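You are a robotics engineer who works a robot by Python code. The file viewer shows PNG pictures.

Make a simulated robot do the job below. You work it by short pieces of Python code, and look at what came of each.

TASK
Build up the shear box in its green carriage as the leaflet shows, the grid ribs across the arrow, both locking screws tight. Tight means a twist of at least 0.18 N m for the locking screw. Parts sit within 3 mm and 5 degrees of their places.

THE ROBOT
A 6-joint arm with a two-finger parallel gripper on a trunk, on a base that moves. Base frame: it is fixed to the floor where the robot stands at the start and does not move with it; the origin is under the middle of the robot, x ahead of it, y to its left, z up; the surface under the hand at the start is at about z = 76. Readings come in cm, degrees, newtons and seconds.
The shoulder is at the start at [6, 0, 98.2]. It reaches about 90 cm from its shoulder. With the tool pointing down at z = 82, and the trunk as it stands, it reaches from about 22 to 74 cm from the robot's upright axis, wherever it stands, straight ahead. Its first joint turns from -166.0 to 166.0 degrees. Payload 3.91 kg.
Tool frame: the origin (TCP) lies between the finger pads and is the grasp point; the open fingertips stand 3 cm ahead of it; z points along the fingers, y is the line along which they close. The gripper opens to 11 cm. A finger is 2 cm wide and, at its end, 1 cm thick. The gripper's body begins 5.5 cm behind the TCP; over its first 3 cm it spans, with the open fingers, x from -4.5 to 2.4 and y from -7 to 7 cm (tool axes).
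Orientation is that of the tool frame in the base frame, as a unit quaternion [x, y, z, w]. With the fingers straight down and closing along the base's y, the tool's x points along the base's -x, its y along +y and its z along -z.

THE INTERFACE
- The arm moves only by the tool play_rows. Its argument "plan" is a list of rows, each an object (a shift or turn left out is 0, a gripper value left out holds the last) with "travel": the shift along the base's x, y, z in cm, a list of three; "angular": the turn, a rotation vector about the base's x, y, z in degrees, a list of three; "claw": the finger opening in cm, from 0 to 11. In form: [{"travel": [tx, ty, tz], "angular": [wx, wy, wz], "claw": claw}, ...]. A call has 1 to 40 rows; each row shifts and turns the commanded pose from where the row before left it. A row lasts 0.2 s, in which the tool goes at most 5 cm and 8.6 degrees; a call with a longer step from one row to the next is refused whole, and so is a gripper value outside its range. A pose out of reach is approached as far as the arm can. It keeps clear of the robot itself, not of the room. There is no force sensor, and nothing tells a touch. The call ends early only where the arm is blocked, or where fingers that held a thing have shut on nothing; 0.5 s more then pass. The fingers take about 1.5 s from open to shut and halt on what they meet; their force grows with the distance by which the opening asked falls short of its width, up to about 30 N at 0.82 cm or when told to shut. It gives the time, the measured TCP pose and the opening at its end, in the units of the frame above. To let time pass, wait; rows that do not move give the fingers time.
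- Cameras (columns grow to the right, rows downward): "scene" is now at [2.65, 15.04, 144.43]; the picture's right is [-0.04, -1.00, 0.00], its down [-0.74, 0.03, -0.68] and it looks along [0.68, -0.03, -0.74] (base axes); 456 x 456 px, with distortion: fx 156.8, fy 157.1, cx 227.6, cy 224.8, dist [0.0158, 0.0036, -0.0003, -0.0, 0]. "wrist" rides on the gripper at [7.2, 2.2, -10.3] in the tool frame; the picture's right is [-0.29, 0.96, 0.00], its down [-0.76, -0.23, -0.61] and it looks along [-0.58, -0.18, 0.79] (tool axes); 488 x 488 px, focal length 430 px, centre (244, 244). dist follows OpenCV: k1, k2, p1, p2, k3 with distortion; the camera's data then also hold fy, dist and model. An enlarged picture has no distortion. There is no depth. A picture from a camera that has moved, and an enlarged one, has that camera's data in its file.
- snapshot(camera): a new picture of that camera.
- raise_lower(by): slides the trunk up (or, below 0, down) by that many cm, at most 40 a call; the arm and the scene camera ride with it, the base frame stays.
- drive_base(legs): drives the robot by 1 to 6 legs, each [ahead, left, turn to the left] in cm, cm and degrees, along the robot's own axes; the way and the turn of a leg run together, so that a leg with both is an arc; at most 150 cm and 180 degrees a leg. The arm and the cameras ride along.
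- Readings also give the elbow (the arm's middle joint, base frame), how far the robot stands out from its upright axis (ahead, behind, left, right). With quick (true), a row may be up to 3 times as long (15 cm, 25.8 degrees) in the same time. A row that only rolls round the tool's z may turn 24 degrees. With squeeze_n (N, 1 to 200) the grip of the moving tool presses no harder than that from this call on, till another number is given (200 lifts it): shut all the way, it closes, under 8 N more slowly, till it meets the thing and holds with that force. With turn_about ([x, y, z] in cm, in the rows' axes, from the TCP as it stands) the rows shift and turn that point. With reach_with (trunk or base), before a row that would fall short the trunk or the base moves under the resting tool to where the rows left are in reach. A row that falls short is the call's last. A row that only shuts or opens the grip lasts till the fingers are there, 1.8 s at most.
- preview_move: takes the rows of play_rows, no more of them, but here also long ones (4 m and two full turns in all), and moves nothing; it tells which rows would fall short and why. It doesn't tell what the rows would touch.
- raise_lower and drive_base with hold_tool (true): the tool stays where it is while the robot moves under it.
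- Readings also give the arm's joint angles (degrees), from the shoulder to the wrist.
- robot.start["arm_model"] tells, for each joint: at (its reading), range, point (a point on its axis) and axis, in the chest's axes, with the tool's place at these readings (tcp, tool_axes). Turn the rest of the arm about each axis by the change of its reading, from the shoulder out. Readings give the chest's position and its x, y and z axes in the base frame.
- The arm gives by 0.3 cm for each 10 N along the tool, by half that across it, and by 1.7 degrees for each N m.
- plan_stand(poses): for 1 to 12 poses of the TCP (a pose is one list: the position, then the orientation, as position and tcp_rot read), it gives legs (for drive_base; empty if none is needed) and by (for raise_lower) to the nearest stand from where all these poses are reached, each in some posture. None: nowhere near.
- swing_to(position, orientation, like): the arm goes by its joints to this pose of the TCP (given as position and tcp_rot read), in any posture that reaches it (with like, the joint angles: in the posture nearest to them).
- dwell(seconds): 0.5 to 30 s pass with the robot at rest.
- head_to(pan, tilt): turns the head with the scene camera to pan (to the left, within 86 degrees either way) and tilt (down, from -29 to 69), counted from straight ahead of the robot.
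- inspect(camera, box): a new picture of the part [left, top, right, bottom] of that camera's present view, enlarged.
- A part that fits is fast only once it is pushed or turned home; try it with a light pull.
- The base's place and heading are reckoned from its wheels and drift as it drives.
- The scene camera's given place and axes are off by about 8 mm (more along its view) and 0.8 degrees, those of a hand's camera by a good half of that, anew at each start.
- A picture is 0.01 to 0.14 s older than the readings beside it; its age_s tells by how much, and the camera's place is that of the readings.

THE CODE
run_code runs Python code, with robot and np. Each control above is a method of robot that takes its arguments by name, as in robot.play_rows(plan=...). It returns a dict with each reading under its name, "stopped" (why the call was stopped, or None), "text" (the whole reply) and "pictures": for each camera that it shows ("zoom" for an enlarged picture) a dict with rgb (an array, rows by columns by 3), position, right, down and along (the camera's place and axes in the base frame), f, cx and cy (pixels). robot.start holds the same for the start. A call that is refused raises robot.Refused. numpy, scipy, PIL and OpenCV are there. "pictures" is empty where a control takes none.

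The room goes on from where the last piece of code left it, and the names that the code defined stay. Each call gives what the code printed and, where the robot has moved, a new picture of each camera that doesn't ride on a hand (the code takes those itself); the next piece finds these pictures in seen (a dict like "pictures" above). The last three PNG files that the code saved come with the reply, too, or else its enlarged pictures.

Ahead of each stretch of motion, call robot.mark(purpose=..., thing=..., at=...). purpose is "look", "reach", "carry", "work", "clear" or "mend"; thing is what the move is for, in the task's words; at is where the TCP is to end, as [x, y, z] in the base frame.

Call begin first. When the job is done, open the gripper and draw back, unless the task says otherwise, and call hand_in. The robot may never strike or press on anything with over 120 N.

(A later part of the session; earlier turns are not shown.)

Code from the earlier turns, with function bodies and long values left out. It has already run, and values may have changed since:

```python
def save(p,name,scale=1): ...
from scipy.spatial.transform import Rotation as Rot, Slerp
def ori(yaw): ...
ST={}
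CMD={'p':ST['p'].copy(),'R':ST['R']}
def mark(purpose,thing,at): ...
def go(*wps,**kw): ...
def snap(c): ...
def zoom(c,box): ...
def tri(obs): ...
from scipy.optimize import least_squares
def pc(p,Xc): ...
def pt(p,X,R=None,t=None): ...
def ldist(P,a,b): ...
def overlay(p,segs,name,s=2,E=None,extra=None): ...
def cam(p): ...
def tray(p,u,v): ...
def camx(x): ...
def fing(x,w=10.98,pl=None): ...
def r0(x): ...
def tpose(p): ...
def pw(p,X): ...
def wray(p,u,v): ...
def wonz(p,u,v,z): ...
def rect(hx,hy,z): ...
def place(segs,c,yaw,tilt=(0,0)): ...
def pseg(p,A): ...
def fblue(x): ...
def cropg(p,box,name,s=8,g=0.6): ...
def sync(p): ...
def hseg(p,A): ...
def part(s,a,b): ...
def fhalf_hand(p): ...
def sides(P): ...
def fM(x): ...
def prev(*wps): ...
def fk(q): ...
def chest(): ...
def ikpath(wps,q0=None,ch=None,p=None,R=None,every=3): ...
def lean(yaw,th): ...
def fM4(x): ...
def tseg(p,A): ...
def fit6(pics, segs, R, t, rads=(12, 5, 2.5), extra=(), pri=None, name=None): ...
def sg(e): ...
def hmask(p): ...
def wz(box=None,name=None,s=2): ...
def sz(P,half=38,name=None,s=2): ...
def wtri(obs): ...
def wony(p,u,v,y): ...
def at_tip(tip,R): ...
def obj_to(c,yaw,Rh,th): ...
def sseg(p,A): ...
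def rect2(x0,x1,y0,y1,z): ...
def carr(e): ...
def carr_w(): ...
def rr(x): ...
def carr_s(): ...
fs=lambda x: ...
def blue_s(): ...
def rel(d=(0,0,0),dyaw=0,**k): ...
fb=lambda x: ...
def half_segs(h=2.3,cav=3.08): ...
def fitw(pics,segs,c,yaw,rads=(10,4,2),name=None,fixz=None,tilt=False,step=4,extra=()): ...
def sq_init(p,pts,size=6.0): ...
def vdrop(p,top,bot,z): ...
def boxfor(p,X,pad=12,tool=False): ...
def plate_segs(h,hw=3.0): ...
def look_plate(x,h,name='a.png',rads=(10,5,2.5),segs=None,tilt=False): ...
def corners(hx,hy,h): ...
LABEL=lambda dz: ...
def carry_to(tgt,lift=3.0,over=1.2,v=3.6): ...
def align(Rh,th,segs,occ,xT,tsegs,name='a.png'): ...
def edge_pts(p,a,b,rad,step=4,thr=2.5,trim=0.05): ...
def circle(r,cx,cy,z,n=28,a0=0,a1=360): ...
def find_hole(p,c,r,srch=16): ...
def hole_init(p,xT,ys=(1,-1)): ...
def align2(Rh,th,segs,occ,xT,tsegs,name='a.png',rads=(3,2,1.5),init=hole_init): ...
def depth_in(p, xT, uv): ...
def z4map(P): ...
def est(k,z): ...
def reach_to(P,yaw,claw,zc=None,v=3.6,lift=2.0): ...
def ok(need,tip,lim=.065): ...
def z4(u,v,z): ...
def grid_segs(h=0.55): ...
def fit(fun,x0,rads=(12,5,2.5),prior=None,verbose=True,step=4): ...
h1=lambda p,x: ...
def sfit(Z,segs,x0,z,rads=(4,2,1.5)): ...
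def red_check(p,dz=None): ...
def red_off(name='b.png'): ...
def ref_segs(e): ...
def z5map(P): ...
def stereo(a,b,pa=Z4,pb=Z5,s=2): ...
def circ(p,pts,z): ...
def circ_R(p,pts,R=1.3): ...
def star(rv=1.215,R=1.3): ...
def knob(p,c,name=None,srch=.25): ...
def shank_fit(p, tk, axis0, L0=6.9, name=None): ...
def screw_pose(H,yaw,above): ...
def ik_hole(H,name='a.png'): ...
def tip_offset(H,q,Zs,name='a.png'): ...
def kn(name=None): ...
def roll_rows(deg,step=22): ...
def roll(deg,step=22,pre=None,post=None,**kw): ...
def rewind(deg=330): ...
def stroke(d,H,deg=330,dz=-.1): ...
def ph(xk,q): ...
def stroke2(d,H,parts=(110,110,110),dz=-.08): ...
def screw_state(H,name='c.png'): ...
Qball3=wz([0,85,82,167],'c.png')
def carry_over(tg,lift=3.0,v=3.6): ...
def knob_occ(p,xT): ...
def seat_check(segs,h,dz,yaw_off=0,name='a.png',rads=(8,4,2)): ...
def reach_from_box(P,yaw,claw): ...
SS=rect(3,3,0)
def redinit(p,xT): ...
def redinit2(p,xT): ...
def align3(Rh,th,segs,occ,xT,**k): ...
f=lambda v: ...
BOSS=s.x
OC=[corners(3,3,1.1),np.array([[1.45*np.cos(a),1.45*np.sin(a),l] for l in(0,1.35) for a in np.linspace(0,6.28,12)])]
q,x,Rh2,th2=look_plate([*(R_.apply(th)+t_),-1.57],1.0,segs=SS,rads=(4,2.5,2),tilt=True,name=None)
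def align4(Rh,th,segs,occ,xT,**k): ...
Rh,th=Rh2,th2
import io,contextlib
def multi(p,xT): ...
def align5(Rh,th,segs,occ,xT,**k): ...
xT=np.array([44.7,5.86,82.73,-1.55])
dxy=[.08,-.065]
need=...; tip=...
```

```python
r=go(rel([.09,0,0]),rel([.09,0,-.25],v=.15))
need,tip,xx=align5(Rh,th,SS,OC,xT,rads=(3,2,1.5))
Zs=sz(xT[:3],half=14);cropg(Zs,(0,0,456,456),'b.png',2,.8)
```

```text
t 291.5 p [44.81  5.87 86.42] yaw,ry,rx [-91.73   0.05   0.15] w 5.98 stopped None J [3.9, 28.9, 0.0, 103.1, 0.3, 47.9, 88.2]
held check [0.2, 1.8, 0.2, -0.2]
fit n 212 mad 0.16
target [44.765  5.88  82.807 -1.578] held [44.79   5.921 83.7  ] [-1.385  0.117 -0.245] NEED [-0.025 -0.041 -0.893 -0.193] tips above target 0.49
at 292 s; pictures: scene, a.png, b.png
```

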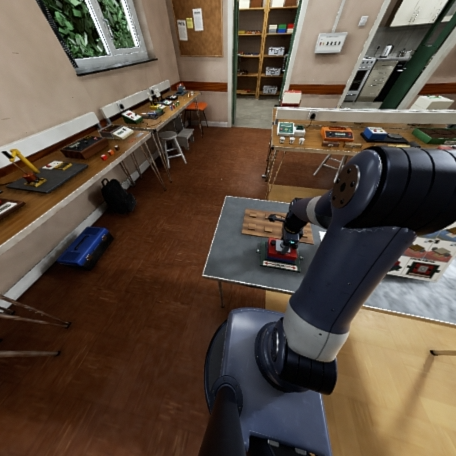

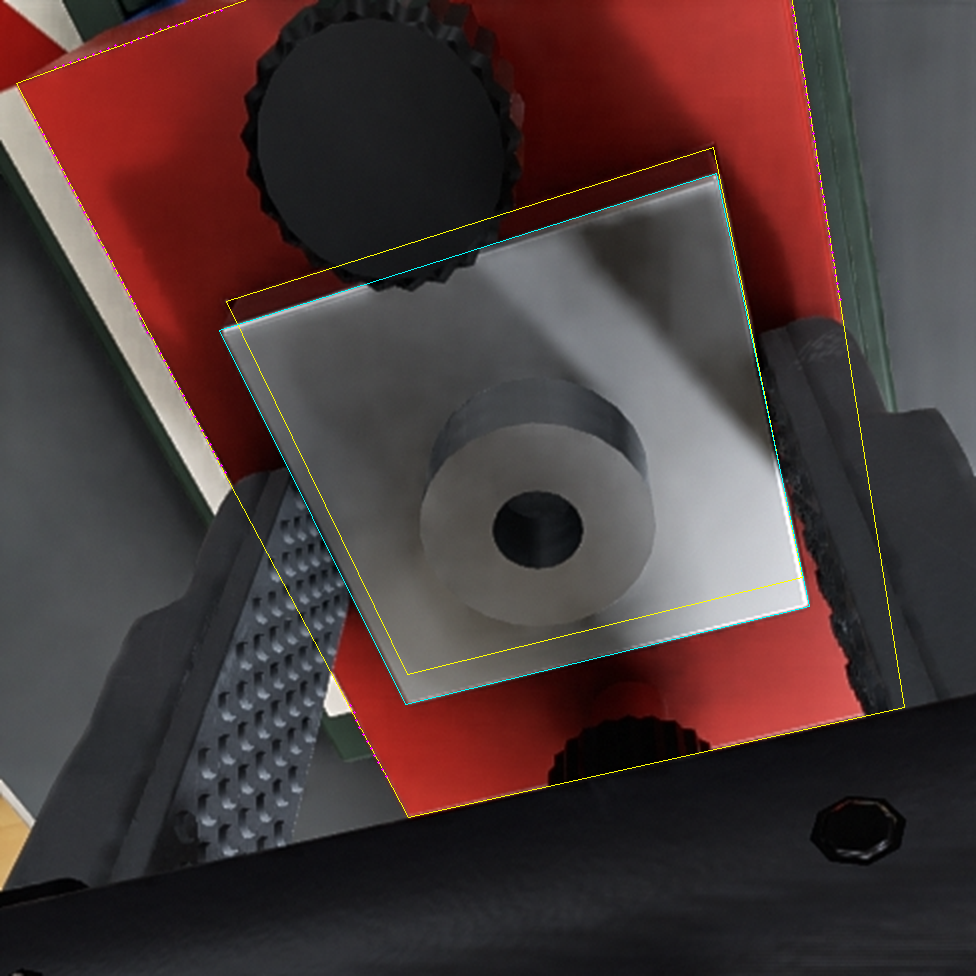

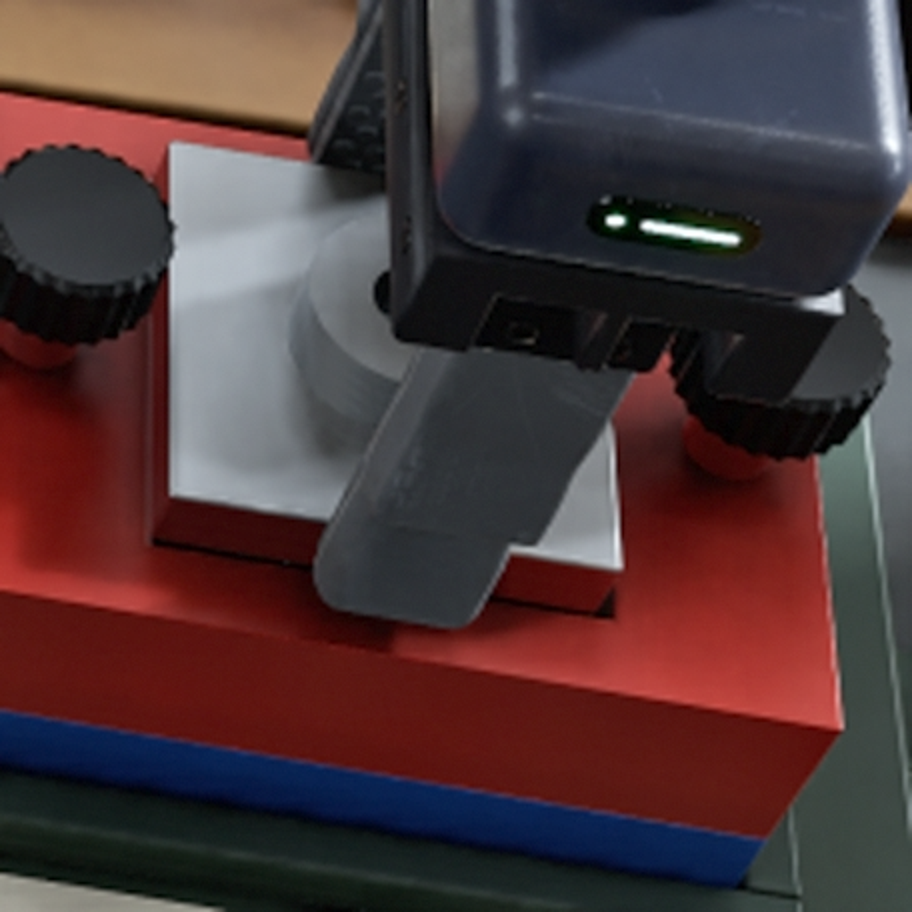

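```python
r=go(rel([-.01,-.02,-.34],v=.2))
need,tip,xx=align5(Rh,th,SS,OC,xT,rads=(3,2,1.5))
if tip<.3:
    mark('clear','loading cap',CMD['p'])
    r=go(dict(claw=7.0))
    p=wz();p2=wz([100,40,380,320]);R_,t_=tpose(p)
    for q in(p,p2): q['occ']=knob_occ(q,xT)
    xp=fitw([p2],SS,xx[:3]+[0,0,.52],xx[3],rads=(8,4,2),name='a.png',tilt=True)
    p['occ']=p['occ']+[R_.inv().apply(Rot.from_euler('z',xp[3],degrees=True).apply(o)+xp[:3]-t_) for o in OC];p.pop('mask',None)
    xr=multi(p,xT);print('red',xr[:4],'cap',xp,'rel',xp[:4]-xr[:4])
    Zs=sz(xT[:3],half=14);cropg(Zs,(0,0,456,456),'b.png',2,.8)
```

```text
t 292.2 p [44.75  5.77 85.97] yaw,ry,rx [-91.73   0.1    0.05] w 5.98 stopped None J [3.9, 29.3, 0.0, 103.2, 0.2, 47.6, 88.2]
held check [0.2, 1.7, 0.2, -0.2]
fit n 214 mad 0.15
target [44.689  5.861 82.713 -1.653] held [44.72   5.841 83.352] [-1.447  0.175 -0.263] NEED [-0.031  0.02  -0.64  -0.207] tips above target 0.237
t 292.8 p [44.8   5.81 85.97] yaw,ry,rx [-91.73   0.1    0.05] w 6.98 stopped None J [3.8, 29.4, 0.0, 103.1, 0.1, 47.5, 88.3]
fit n 229 mad 0.15
red [44.666  5.873 82.795 -1.668] cap [44.715  5.895 83.476 -1.549  0.228 -0.301] rel [0.049 0.023 0.681 0.119]
at 293 s; pictures: scene, a.png, b.png
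```

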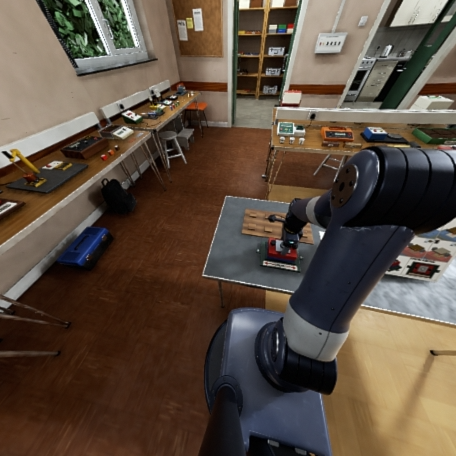

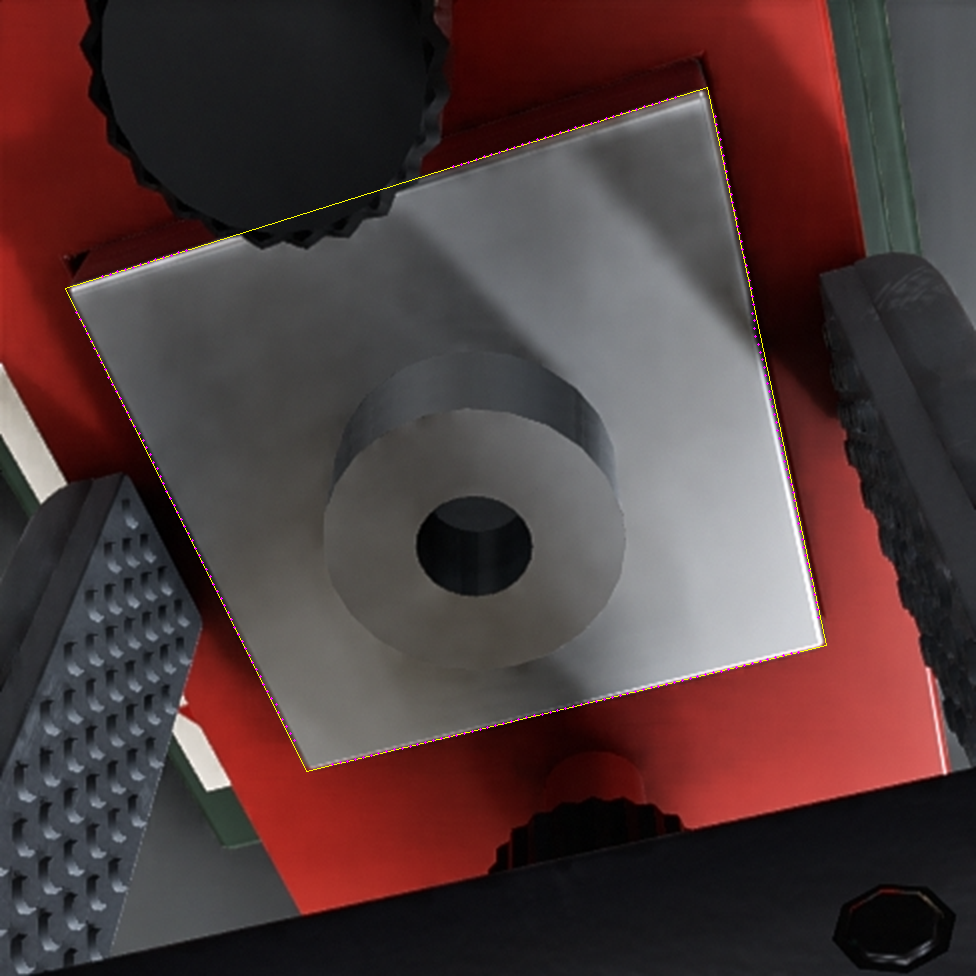

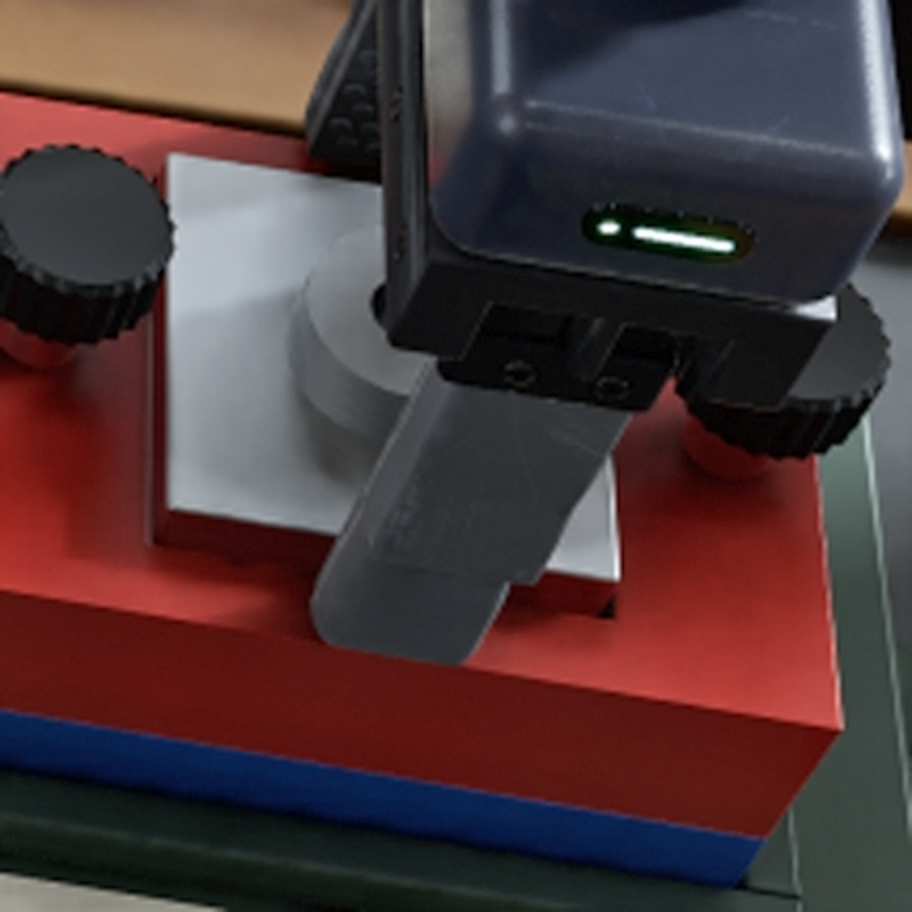

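```python
xCap=xp.copy();sync(p2)
cb=np.array([65.15,-6.8,78.3])
mark('reach','steel ball',cb+[0,0,2.6])
r=reach_from_box(cb+[0,0,5.9],-91,2.8)
p=wz(None,'a.png');u=pw(p,cb);print(u)
qb=wz([u[0]-55,u[1]-55,u[0]+55,u[1]+55],'b.png')
```

```text
t 296.0 p [65.19 -6.82 84.25] yaw,ry,rx [-91.32  -0.1   -0.05] w 2.98 stopped None J [14.8, 59.1, 0.0, 51.7, 0.1, 69.0, 76.9]
[238.028 137.283]
at 296 s; pictures: scene, a.png, b.png
```

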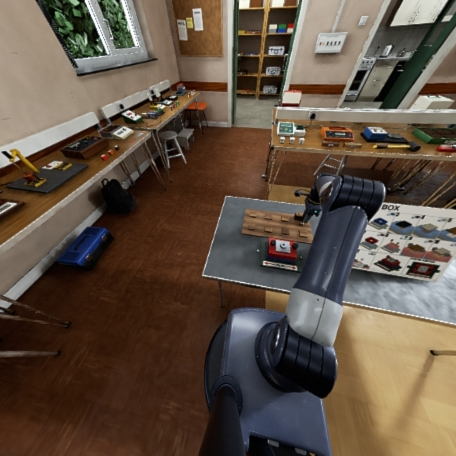

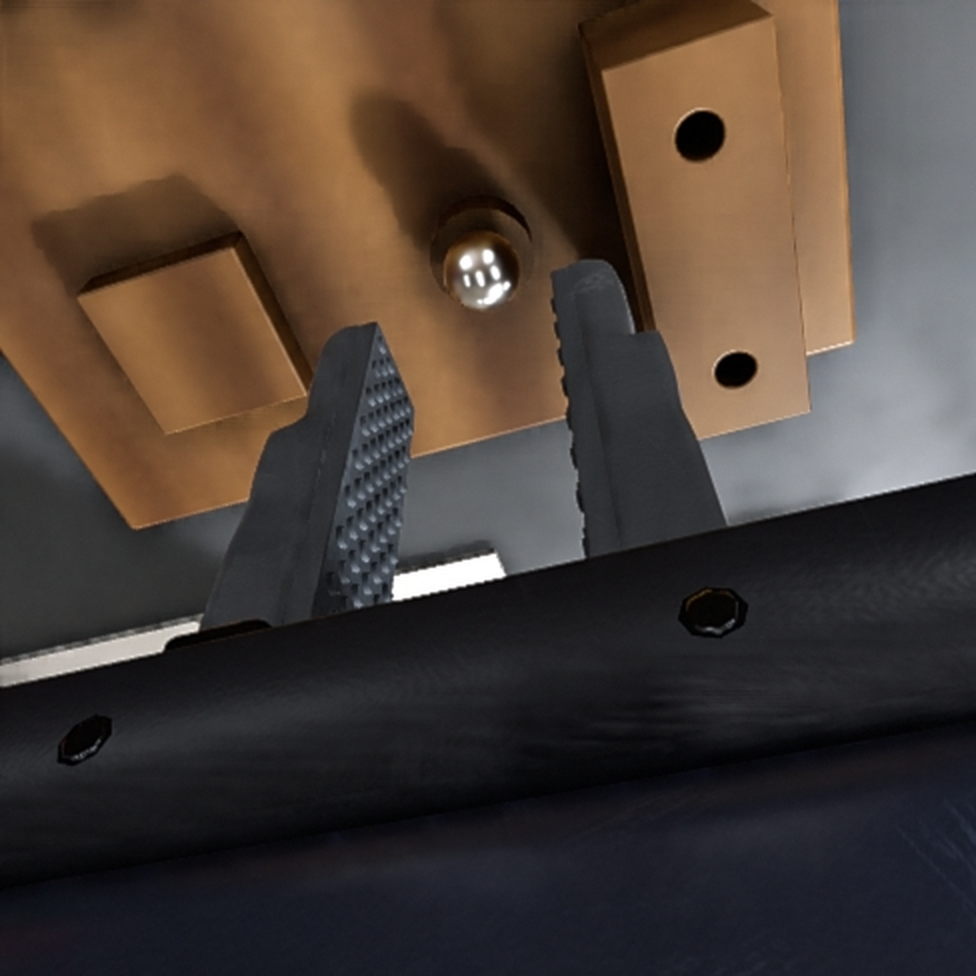

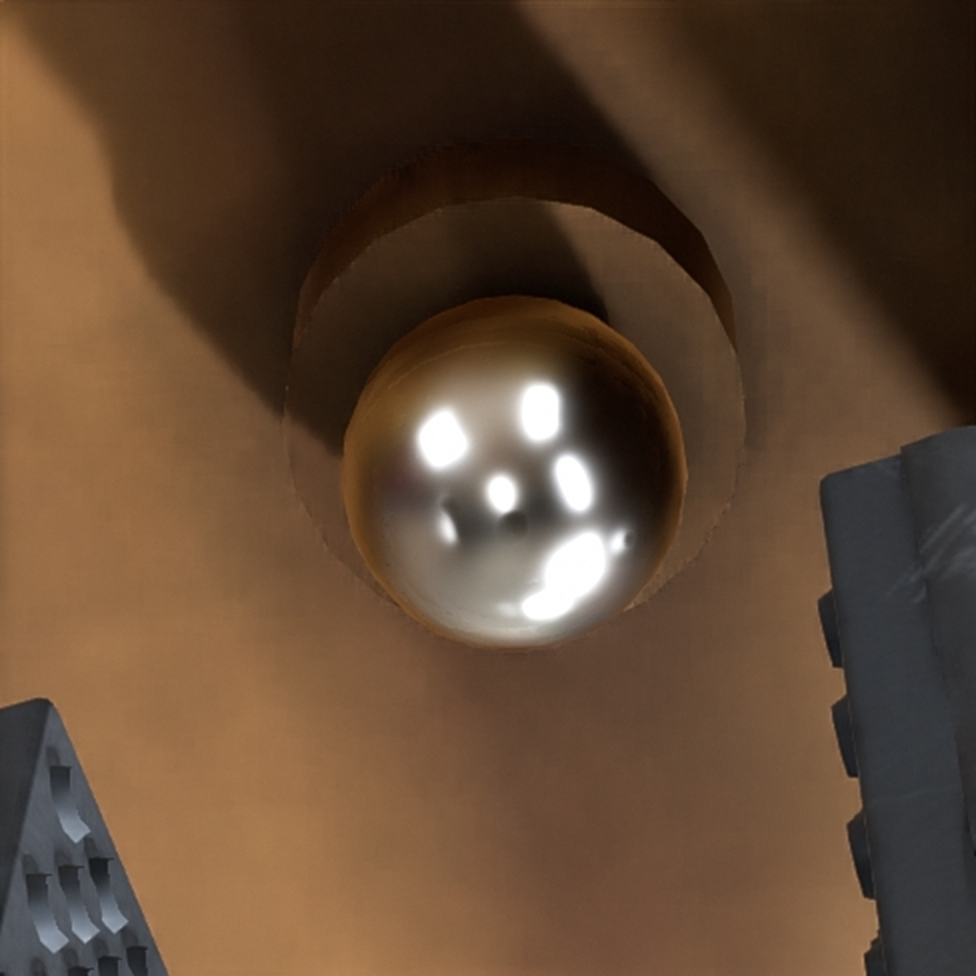

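```python
obs=[(qb,u) for u in[(515,295),(342,475),(687,470),(515,649)]]+[(Qball3,u) for u in[(145,366),(448,640),(220,861),(0,405),(0,785),(380,475)]]
def rd(p,u,c):
    o,d=wray(p,u[0]/2,u[1]/2);d=d/np.linalg.norm(d);v=c-o;return np.linalg.norm(v-d*(v@d))
s=least_squares(lambda x:[rd(p_,u,x[:3])-x[3] for p_,u in obs],[*cb,.8]);print(s.x,s.fun.round(3));xb=s.x
cup=[(qb,u) for u in[(515,198),(284,420),(746,415),(330,555),(670,580)]]+[(Qball3,u) for u in[(165,229),(380,299),(543,468),(586,660),(510,798)]]
s2=least_squares(lambda x:[np.linalg.norm(wonz(p_,u[0]/2,u[1]/2,x[2])[:2]-x[:2])-x[3] for p_,u in cup],[*cb[:2],77.6,1.1]);print('cup',s2.x,s2.fun.round(3))
print('block edge',wonz(p,603/2,70/2,80.6),wonz(p,655/2,325/2,80.6),wonz(p,580/2,22/2,76.6))
```

```text
[65.237 -6.908 77.99   0.808] [ 0.015 -0.004  0.005 -0.023  0.004 -0.011 -0.002  0.016  0.012 -0.013]
cup [65.235 -6.902 77.411  1.111] [ 0.005 -0.007  0.007  0.007 -0.009  0.002  0.003 -0.004 -0.008  0.005]
block edge [68.398 -3.311 80.6  ] [68.3   -7.802 80.6  ] [68.392 -3.305 76.6  ]
at 296 s; pictures: none, as the robot has not moved
```

```python
R_,t_=tpose(p);F=[]
for u in[(635,333),(660,333),(685,410),(725,525)]:
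    o,d=wray(p,u[0]/2,u[1]/2);o=R_.inv().apply(o-t_);d=R_.inv().apply(d);v=o+d*(1-o[0])/d[0];F.append([3-v[2],v[1]-ST['w']/2])
F=np.array(F);print(F);tk3=np.interp(3.1,F[:,0],F[:,1]);gap=68.3-(xb[0]+1.15+tk3);print('gap',gap)
sync(qb)
if gap>.12:
    r=go(dict(p=xb[:3]+[0,0,5.0],claw=2.3,v=.7),dict(p=xb[:3]+[0,0,2.6],v=.7))
    p=wz();u=pw(p,xb[:3]);qb2=wz([u[0]-55,u[1]-55,u[0]+55,u[1]+55],'b.png');print(pw(qb2,xb[:3])*2)
```

```text
[[2.848 1.139]
 [3.028 1.463]
 [4.985 1.454]
 [7.119 1.469]]
gap 0.45099918771650493
t 297.5 p [65.3  -6.92 80.46] yaw,ry,rx [-91.32  -0.1   -0.05] w 2.27 stopped None J [14.9, 62.2, 0.0, 52.4, 0.1, 65.3, 76.8]
[492.017 491.712]
at 298 s; pictures: scene, b.png
```

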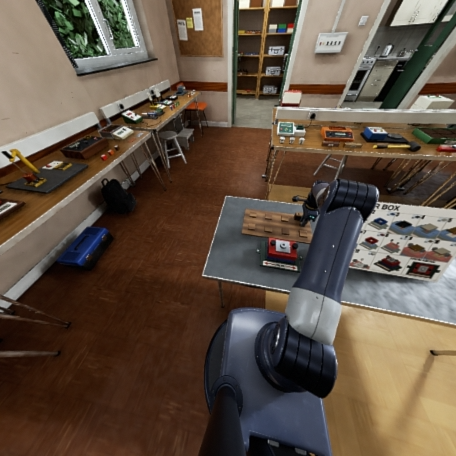

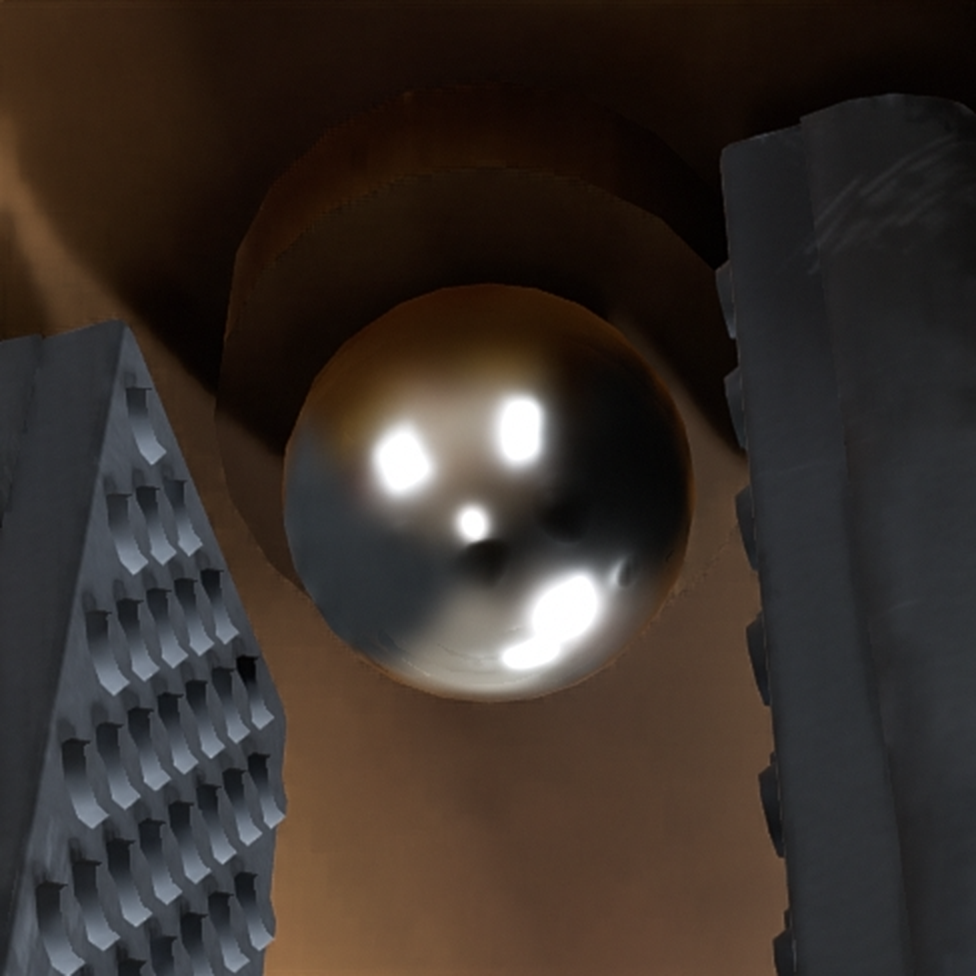

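```python
R_,t_=tpose(qb2);print('in tool',R_.inv().apply(xb[:3]-t_),t_)
BB=[u[0]-55,u[1]-55,u[0]+55,u[1]+55]
r=go(dict(claw=0),squeeze_n=10)
qb3=wz(BB,'b.png');sync(qb3);R_,t_=tpose(qb3);print('in tool',R_.inv().apply(xb[:3]-t_),t_)
```

```text
in tool [0.073 0.032 2.494] [65.2   -6.981 80.484]
t 298.5 p [65.3  -6.96 80.46] yaw,ry,rx [-91.32  -0.1   -0.05] w 2.18 stopped None J [14.9, 62.2, 0.0, 52.4, 0.1, 65.3, 76.8]
in tool [0.118 0.023 2.49 ] [65.207 -7.026 80.48 ]
at 299 s; pictures: scene, b.png
```

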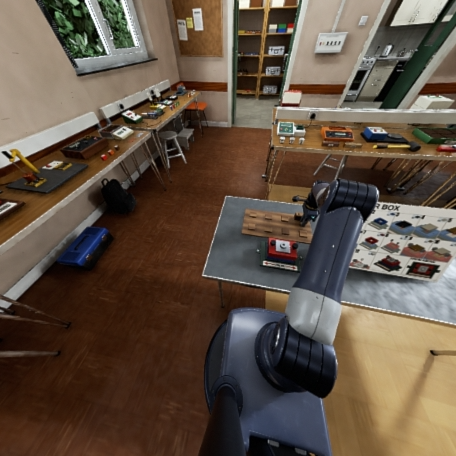

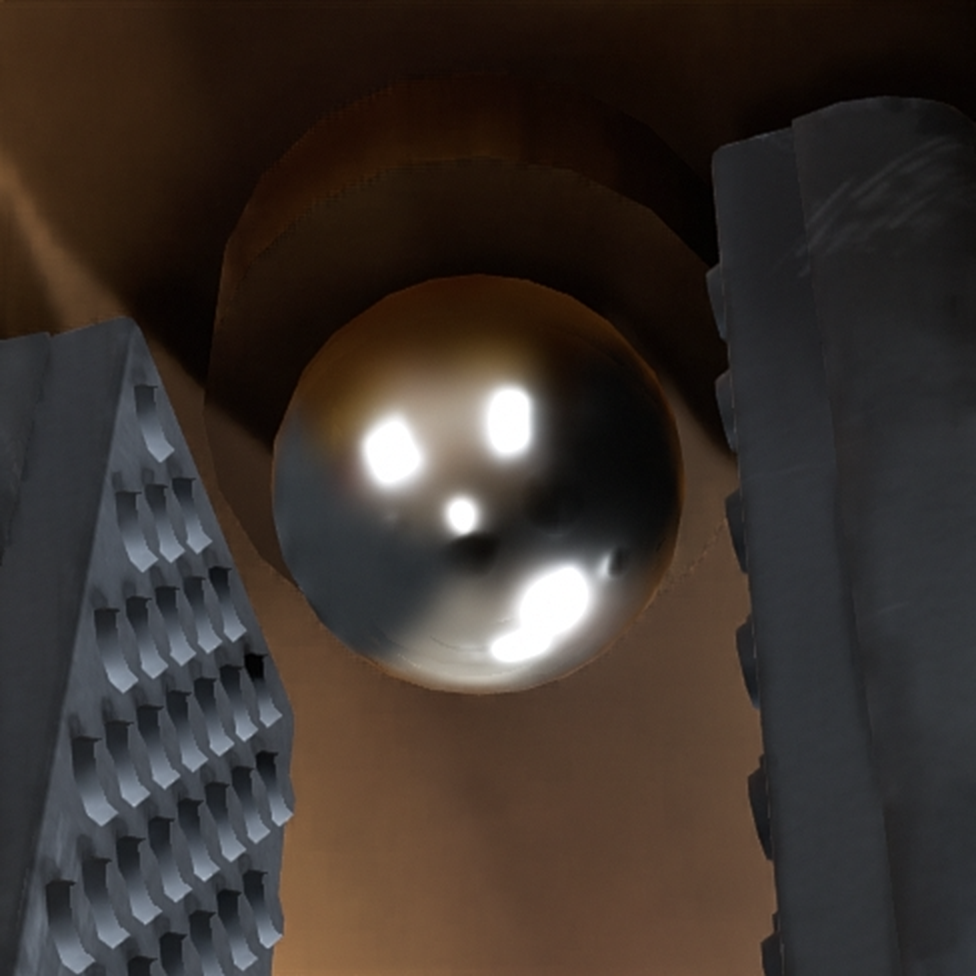

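```python
mark('mend','steel ball',CMD['p']+[0,.08,.2])
r=go(dict(claw=2.55),rel([0,.08,.2]),dict(n=1),dict(claw=0),squeeze_n=10)
qb3=wz(BB,'b.png');sync(qb3);R_,t_=tpose(qb3);print('in tool',R_.inv().apply(xb[:3]-t_),t_)
```

```text
t 300.6 p [65.18 -6.74 80.8 ] yaw,ry,rx [-91.07  -0.1   -0.05] w 1.5 stopped None J [14.8, 61.8, 0.0, 52.7, 0.1, 65.2, 76.9]
in tool [-0.149  0.111  2.832] [65.122 -6.756 80.822]
at 301 s; pictures: scene, b.png
```

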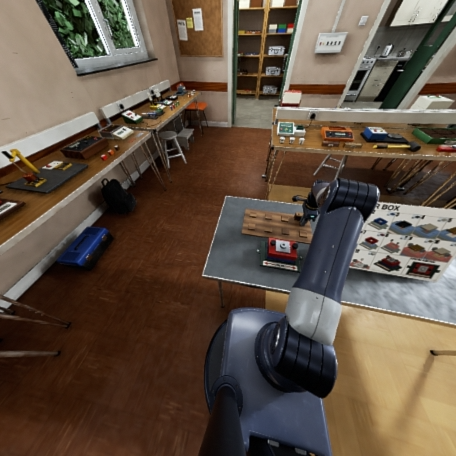

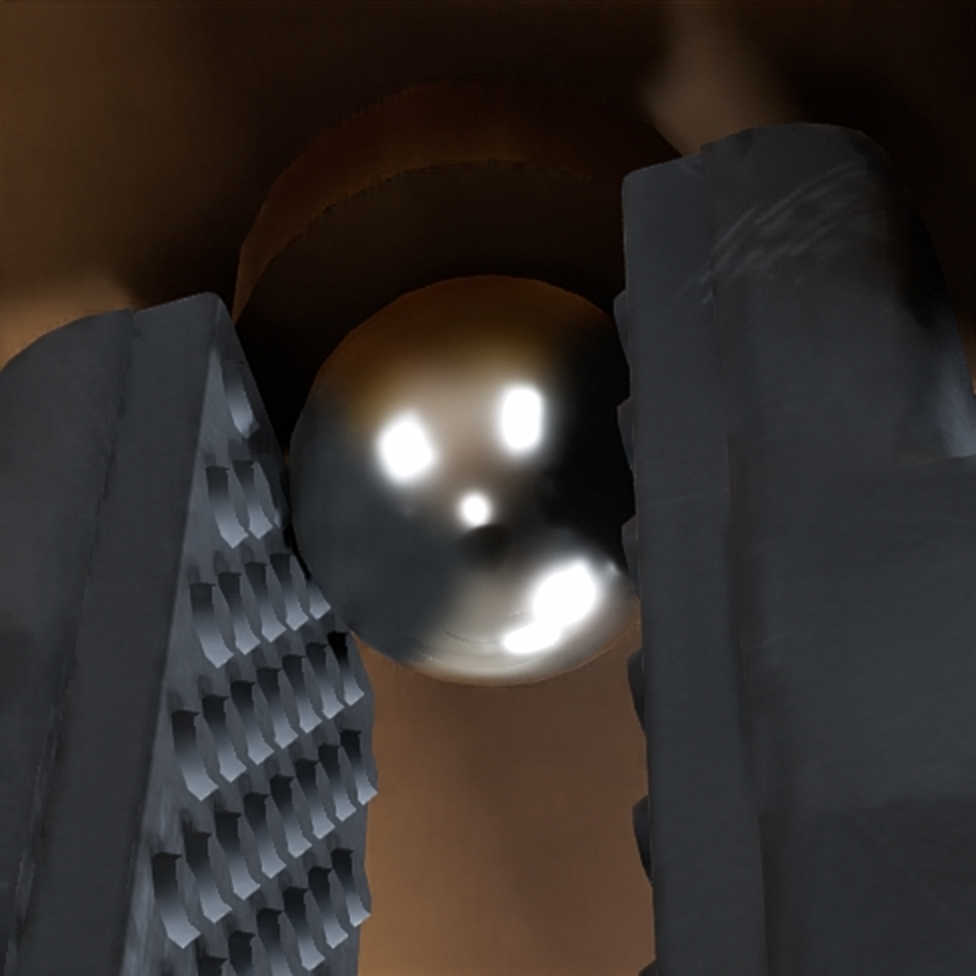

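```python
ob=[(485,275),(290,490),(495,686),(325,365),(345,625),(600,655),(590,302)]
s=least_squares(lambda x:[rd(qb3,u_,x)-.8 for u_ in ob],xb[:3]);tb=R_.inv().apply(s.x-t_);print(tb,s.fun.round(3))
s=least_squares(lambda x:[rd(qb3,u_,R_.apply([x[0],0,x[1]])+t_)-.8 for u_ in ob],[0,2.7]);print(s.x,s.fun.round(3))
mark('carry','steel ball',[44.72,5.88,88.0])
r=go(rel([0,0,.5],v=.3))
qb4=wz(BB,'b.png')
```

```text
[0.017 0.012 2.674] [ 0.004 -0.004 -0.002 -0.002  0.006 -0.001 -0.001]
[-0.009  2.723] [ 0.007 -0.004  0.    -0.002  0.006  0.004  0.004]
t 301.4 p [65.25 -6.82 81.28] yaw,ry,rx [-91.22  -0.31   0.1 ] w 1.5 stopped None J [14.8, 61.5, 0.0, 52.5, 0.1, 65.7, 76.9]
at 301 s; pictures: scene, b.png
```

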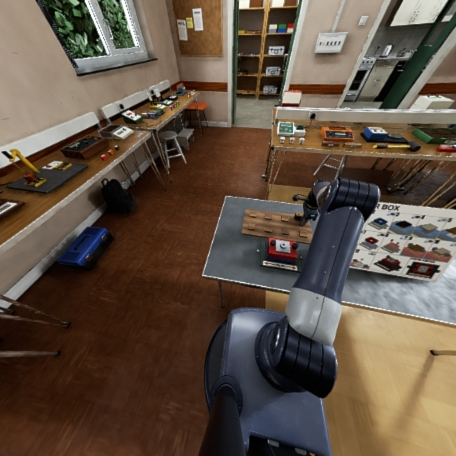

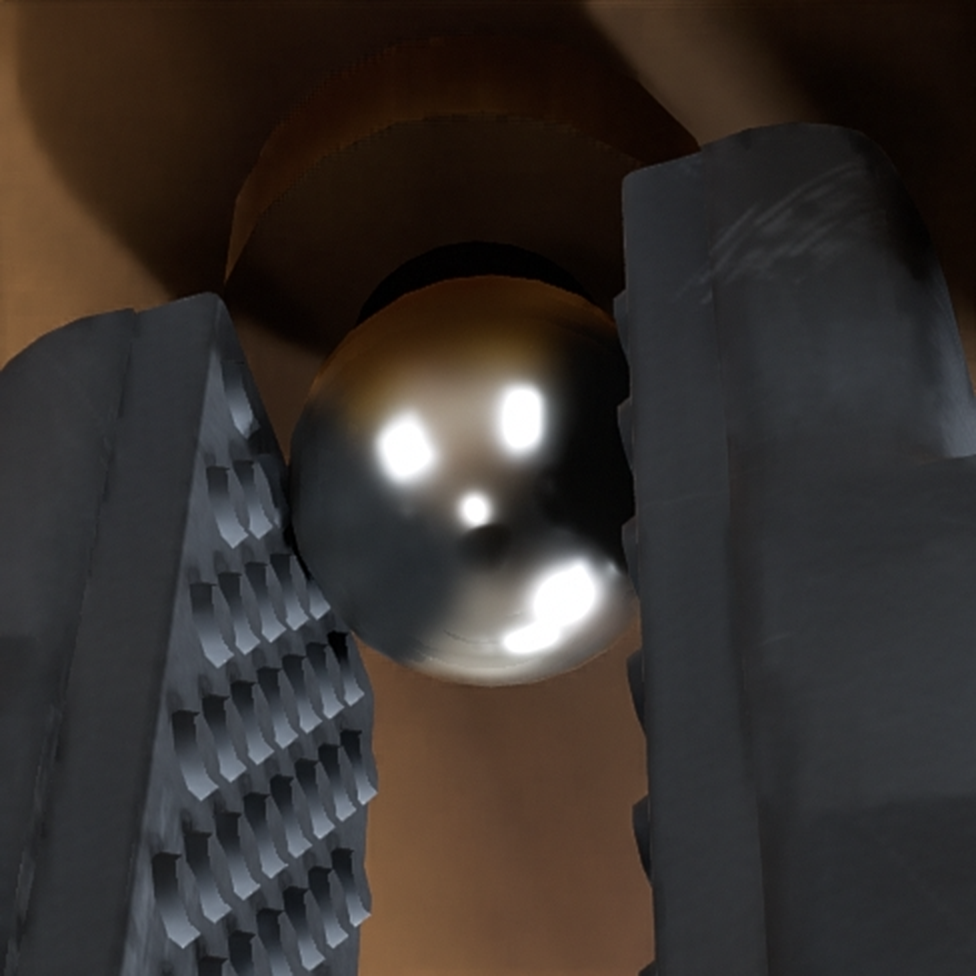

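```python
tb=np.array([0.005,0.005,2.70]);sync(qb4)
tg=dict(p=np.array([44.76,5.88,89.1]),R=ori(-91.3))
r=carry_over(tg,lift=3.4,v=3.0)
CS=SS+circle(BOSS[1],BOSS[0]) if False else SS
def ball_align(name='a.png'):
    p2=wz([100,40,380,320]);R_,t_=tpose(p2)
    sp=np.array([[np.cos(a)*np.cos(b),np.sin(a)*np.cos(b),np.sin(b)] for a in np.linspace(0,6.28,12) for b in np.linspace(-1.5,1.5,7)])
    p2['occ']=knob_occ(p2,xT)+[tb+.9*sp];best=None
    for dx in(-.12,0,.12):
        with contextlib.redirect_stdout(io.StringIO()): x=fitw([p2],SS,[44.74+dx,5.88,83.4],-1.55,rads=(9,4,2))
        n=sum(len(e) for e in fit.E)-600*max(0,abs(x[2]-83.4)-.1)
        if best is None or n>best[0]: best=(n,x)
    x=fitw([p2],SS,best[1][:3],best[1][3],rads=(3,2),name=name)
    need=x[:3]+[0,0,BOSS[0]+.59]-(R_.apply(tb)+t_);print('cap',x[:4],'NEED',need);sync(p2);return need
need=ball_align()
qb5=wz(BB,'b.png')
```

```text
t 305.4 p [44.94  6.01 89.16] yaw,ry,rx [-91.07   0.11  -0.2 ] w 1.5 stopped None J [3.5, 25.8, 0.0, 101.2, -0.1, 53.0, 88.3]
fit n 144 mad 0.23
cap [44.753  5.862 83.415 -1.483] NEED [-0.179 -0.054 -1.111]
at 305 s; pictures: scene, a.png, b.png
```

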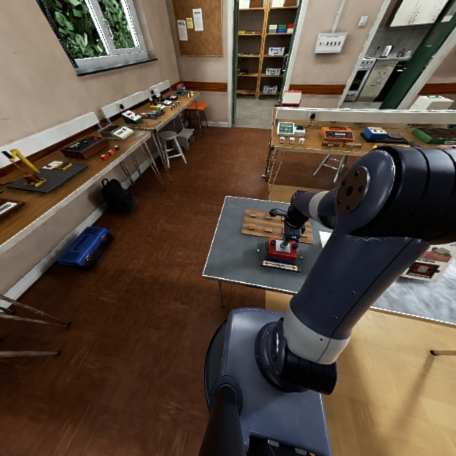

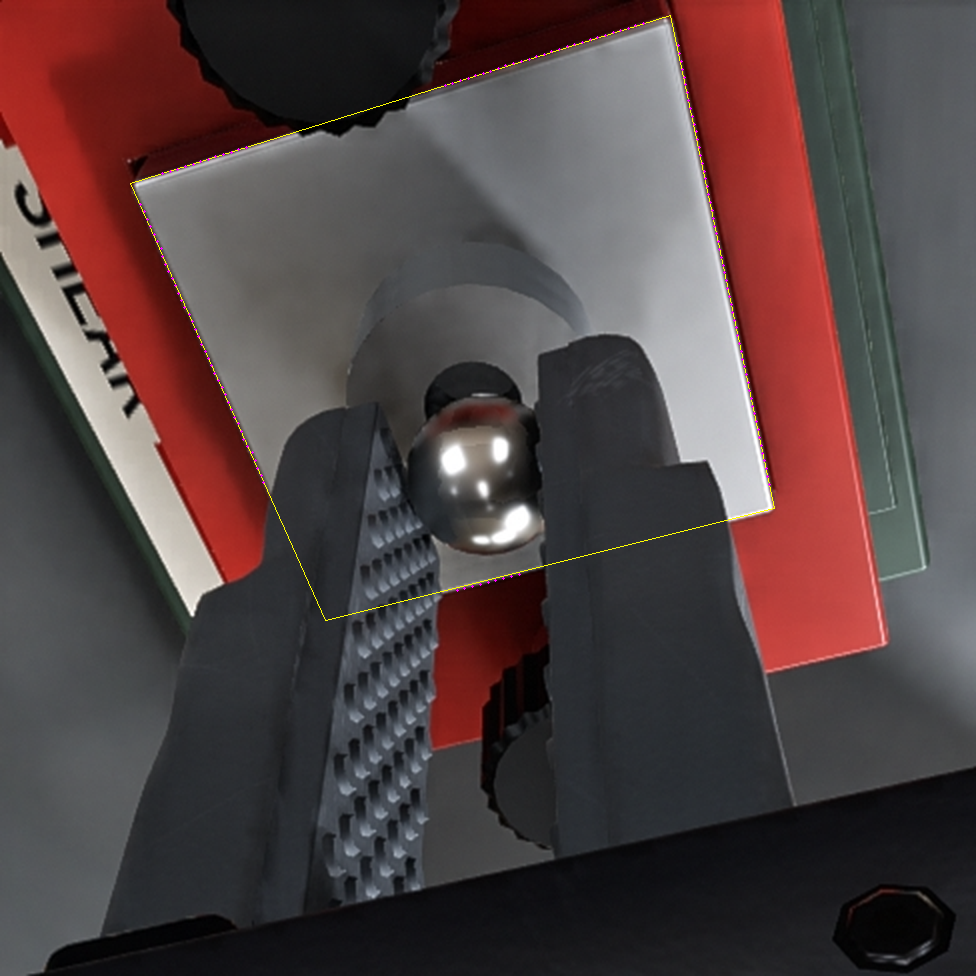

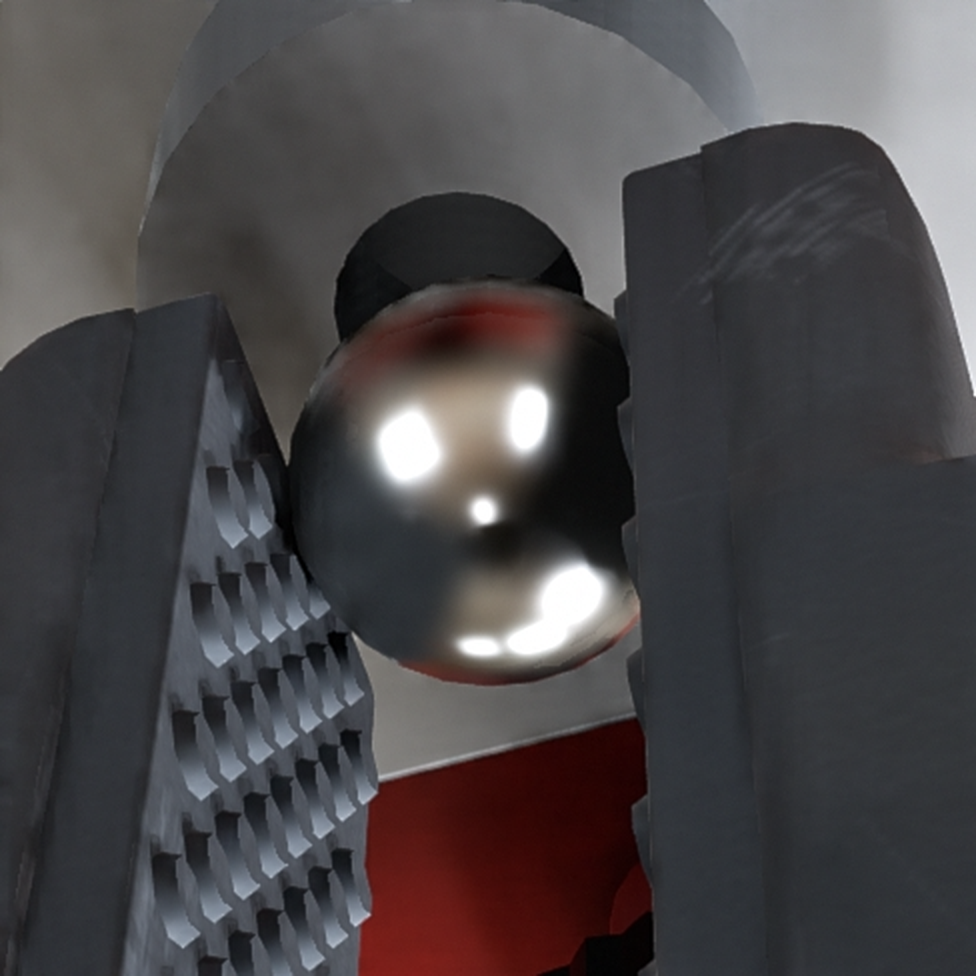

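```python
dxy=[need[0],need[1]*1.3]
r=go(rel([*dxy,-.5],v=.6),rel([*dxy,need[2]+.07],v=.28))
need=ball_align()
```

```text
t 306.3 p [44.71  5.81 88.04] yaw,ry,rx [-91.07   0.21  -0.15] w 1.5 stopped None J [3.7, 26.7, 0.0, 102.3, -0.1, 51.1, 88.1]
fit n 150 mad 0.24
cap [44.702  5.851 83.439 -1.51 ] NEED [ 0.082  0.057 -0.043]
at 306 s; pictures: scene, a.png
```

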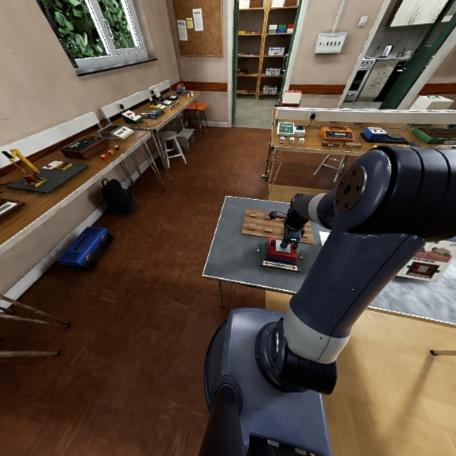

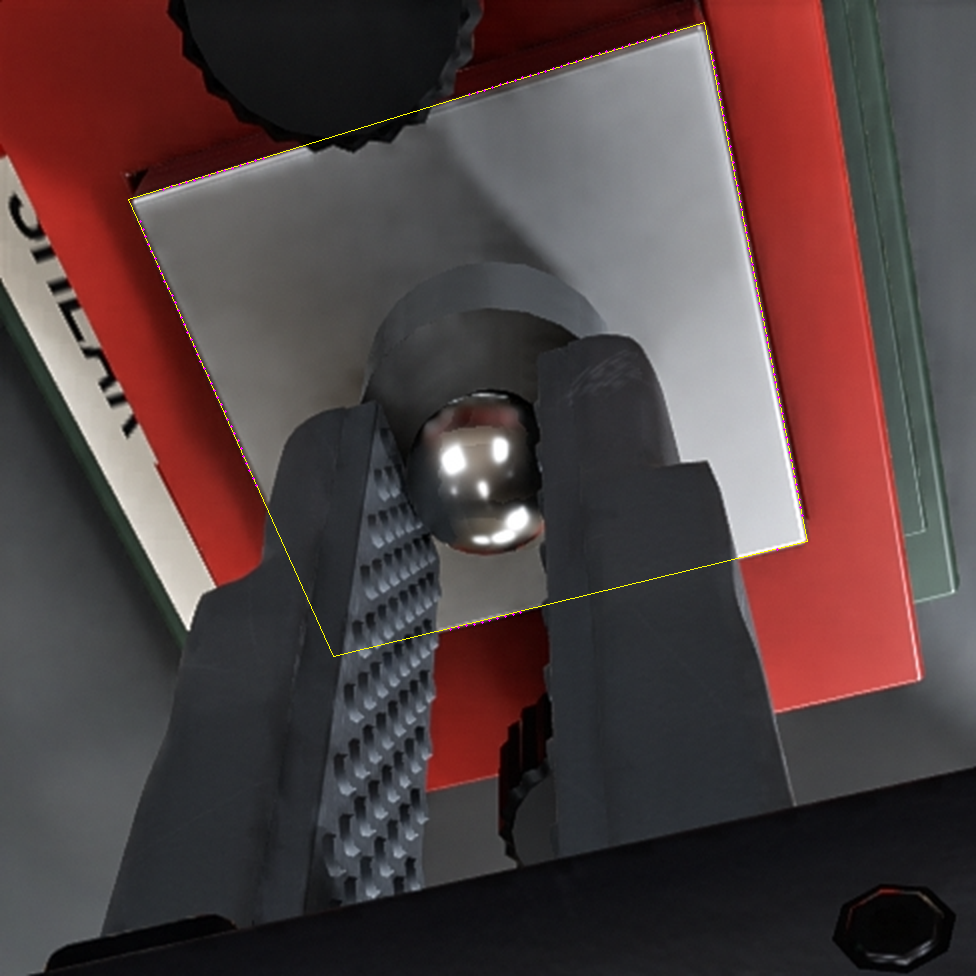

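```python
E=np.array([44.75,4.0,99.0])
mark('clear','steel ball',E)
r=go(dict(claw=3.4),dict(n=1),rel([0,0,2.0],v=1.0),dict(p=E,claw=8,v=3))
p=wz(None,'a.png')
Zs=sz(xT[:3]-[0,0,1],half=26,name='b.png')
Zl=zoom('scene',[330,190,456,300]);save(Zl,'c.png',2)
```

```text
t 308.6 p [44.77  3.88 99.09] yaw,ry,rx [-91.07   0.01  -0.26] w 8.01 stopped None J [6.6, 16.6, 0.0, 93.5, -0.2, 69.9, 85.1]
at 309 s; pictures: scene, a.png, b.png, c.png
```

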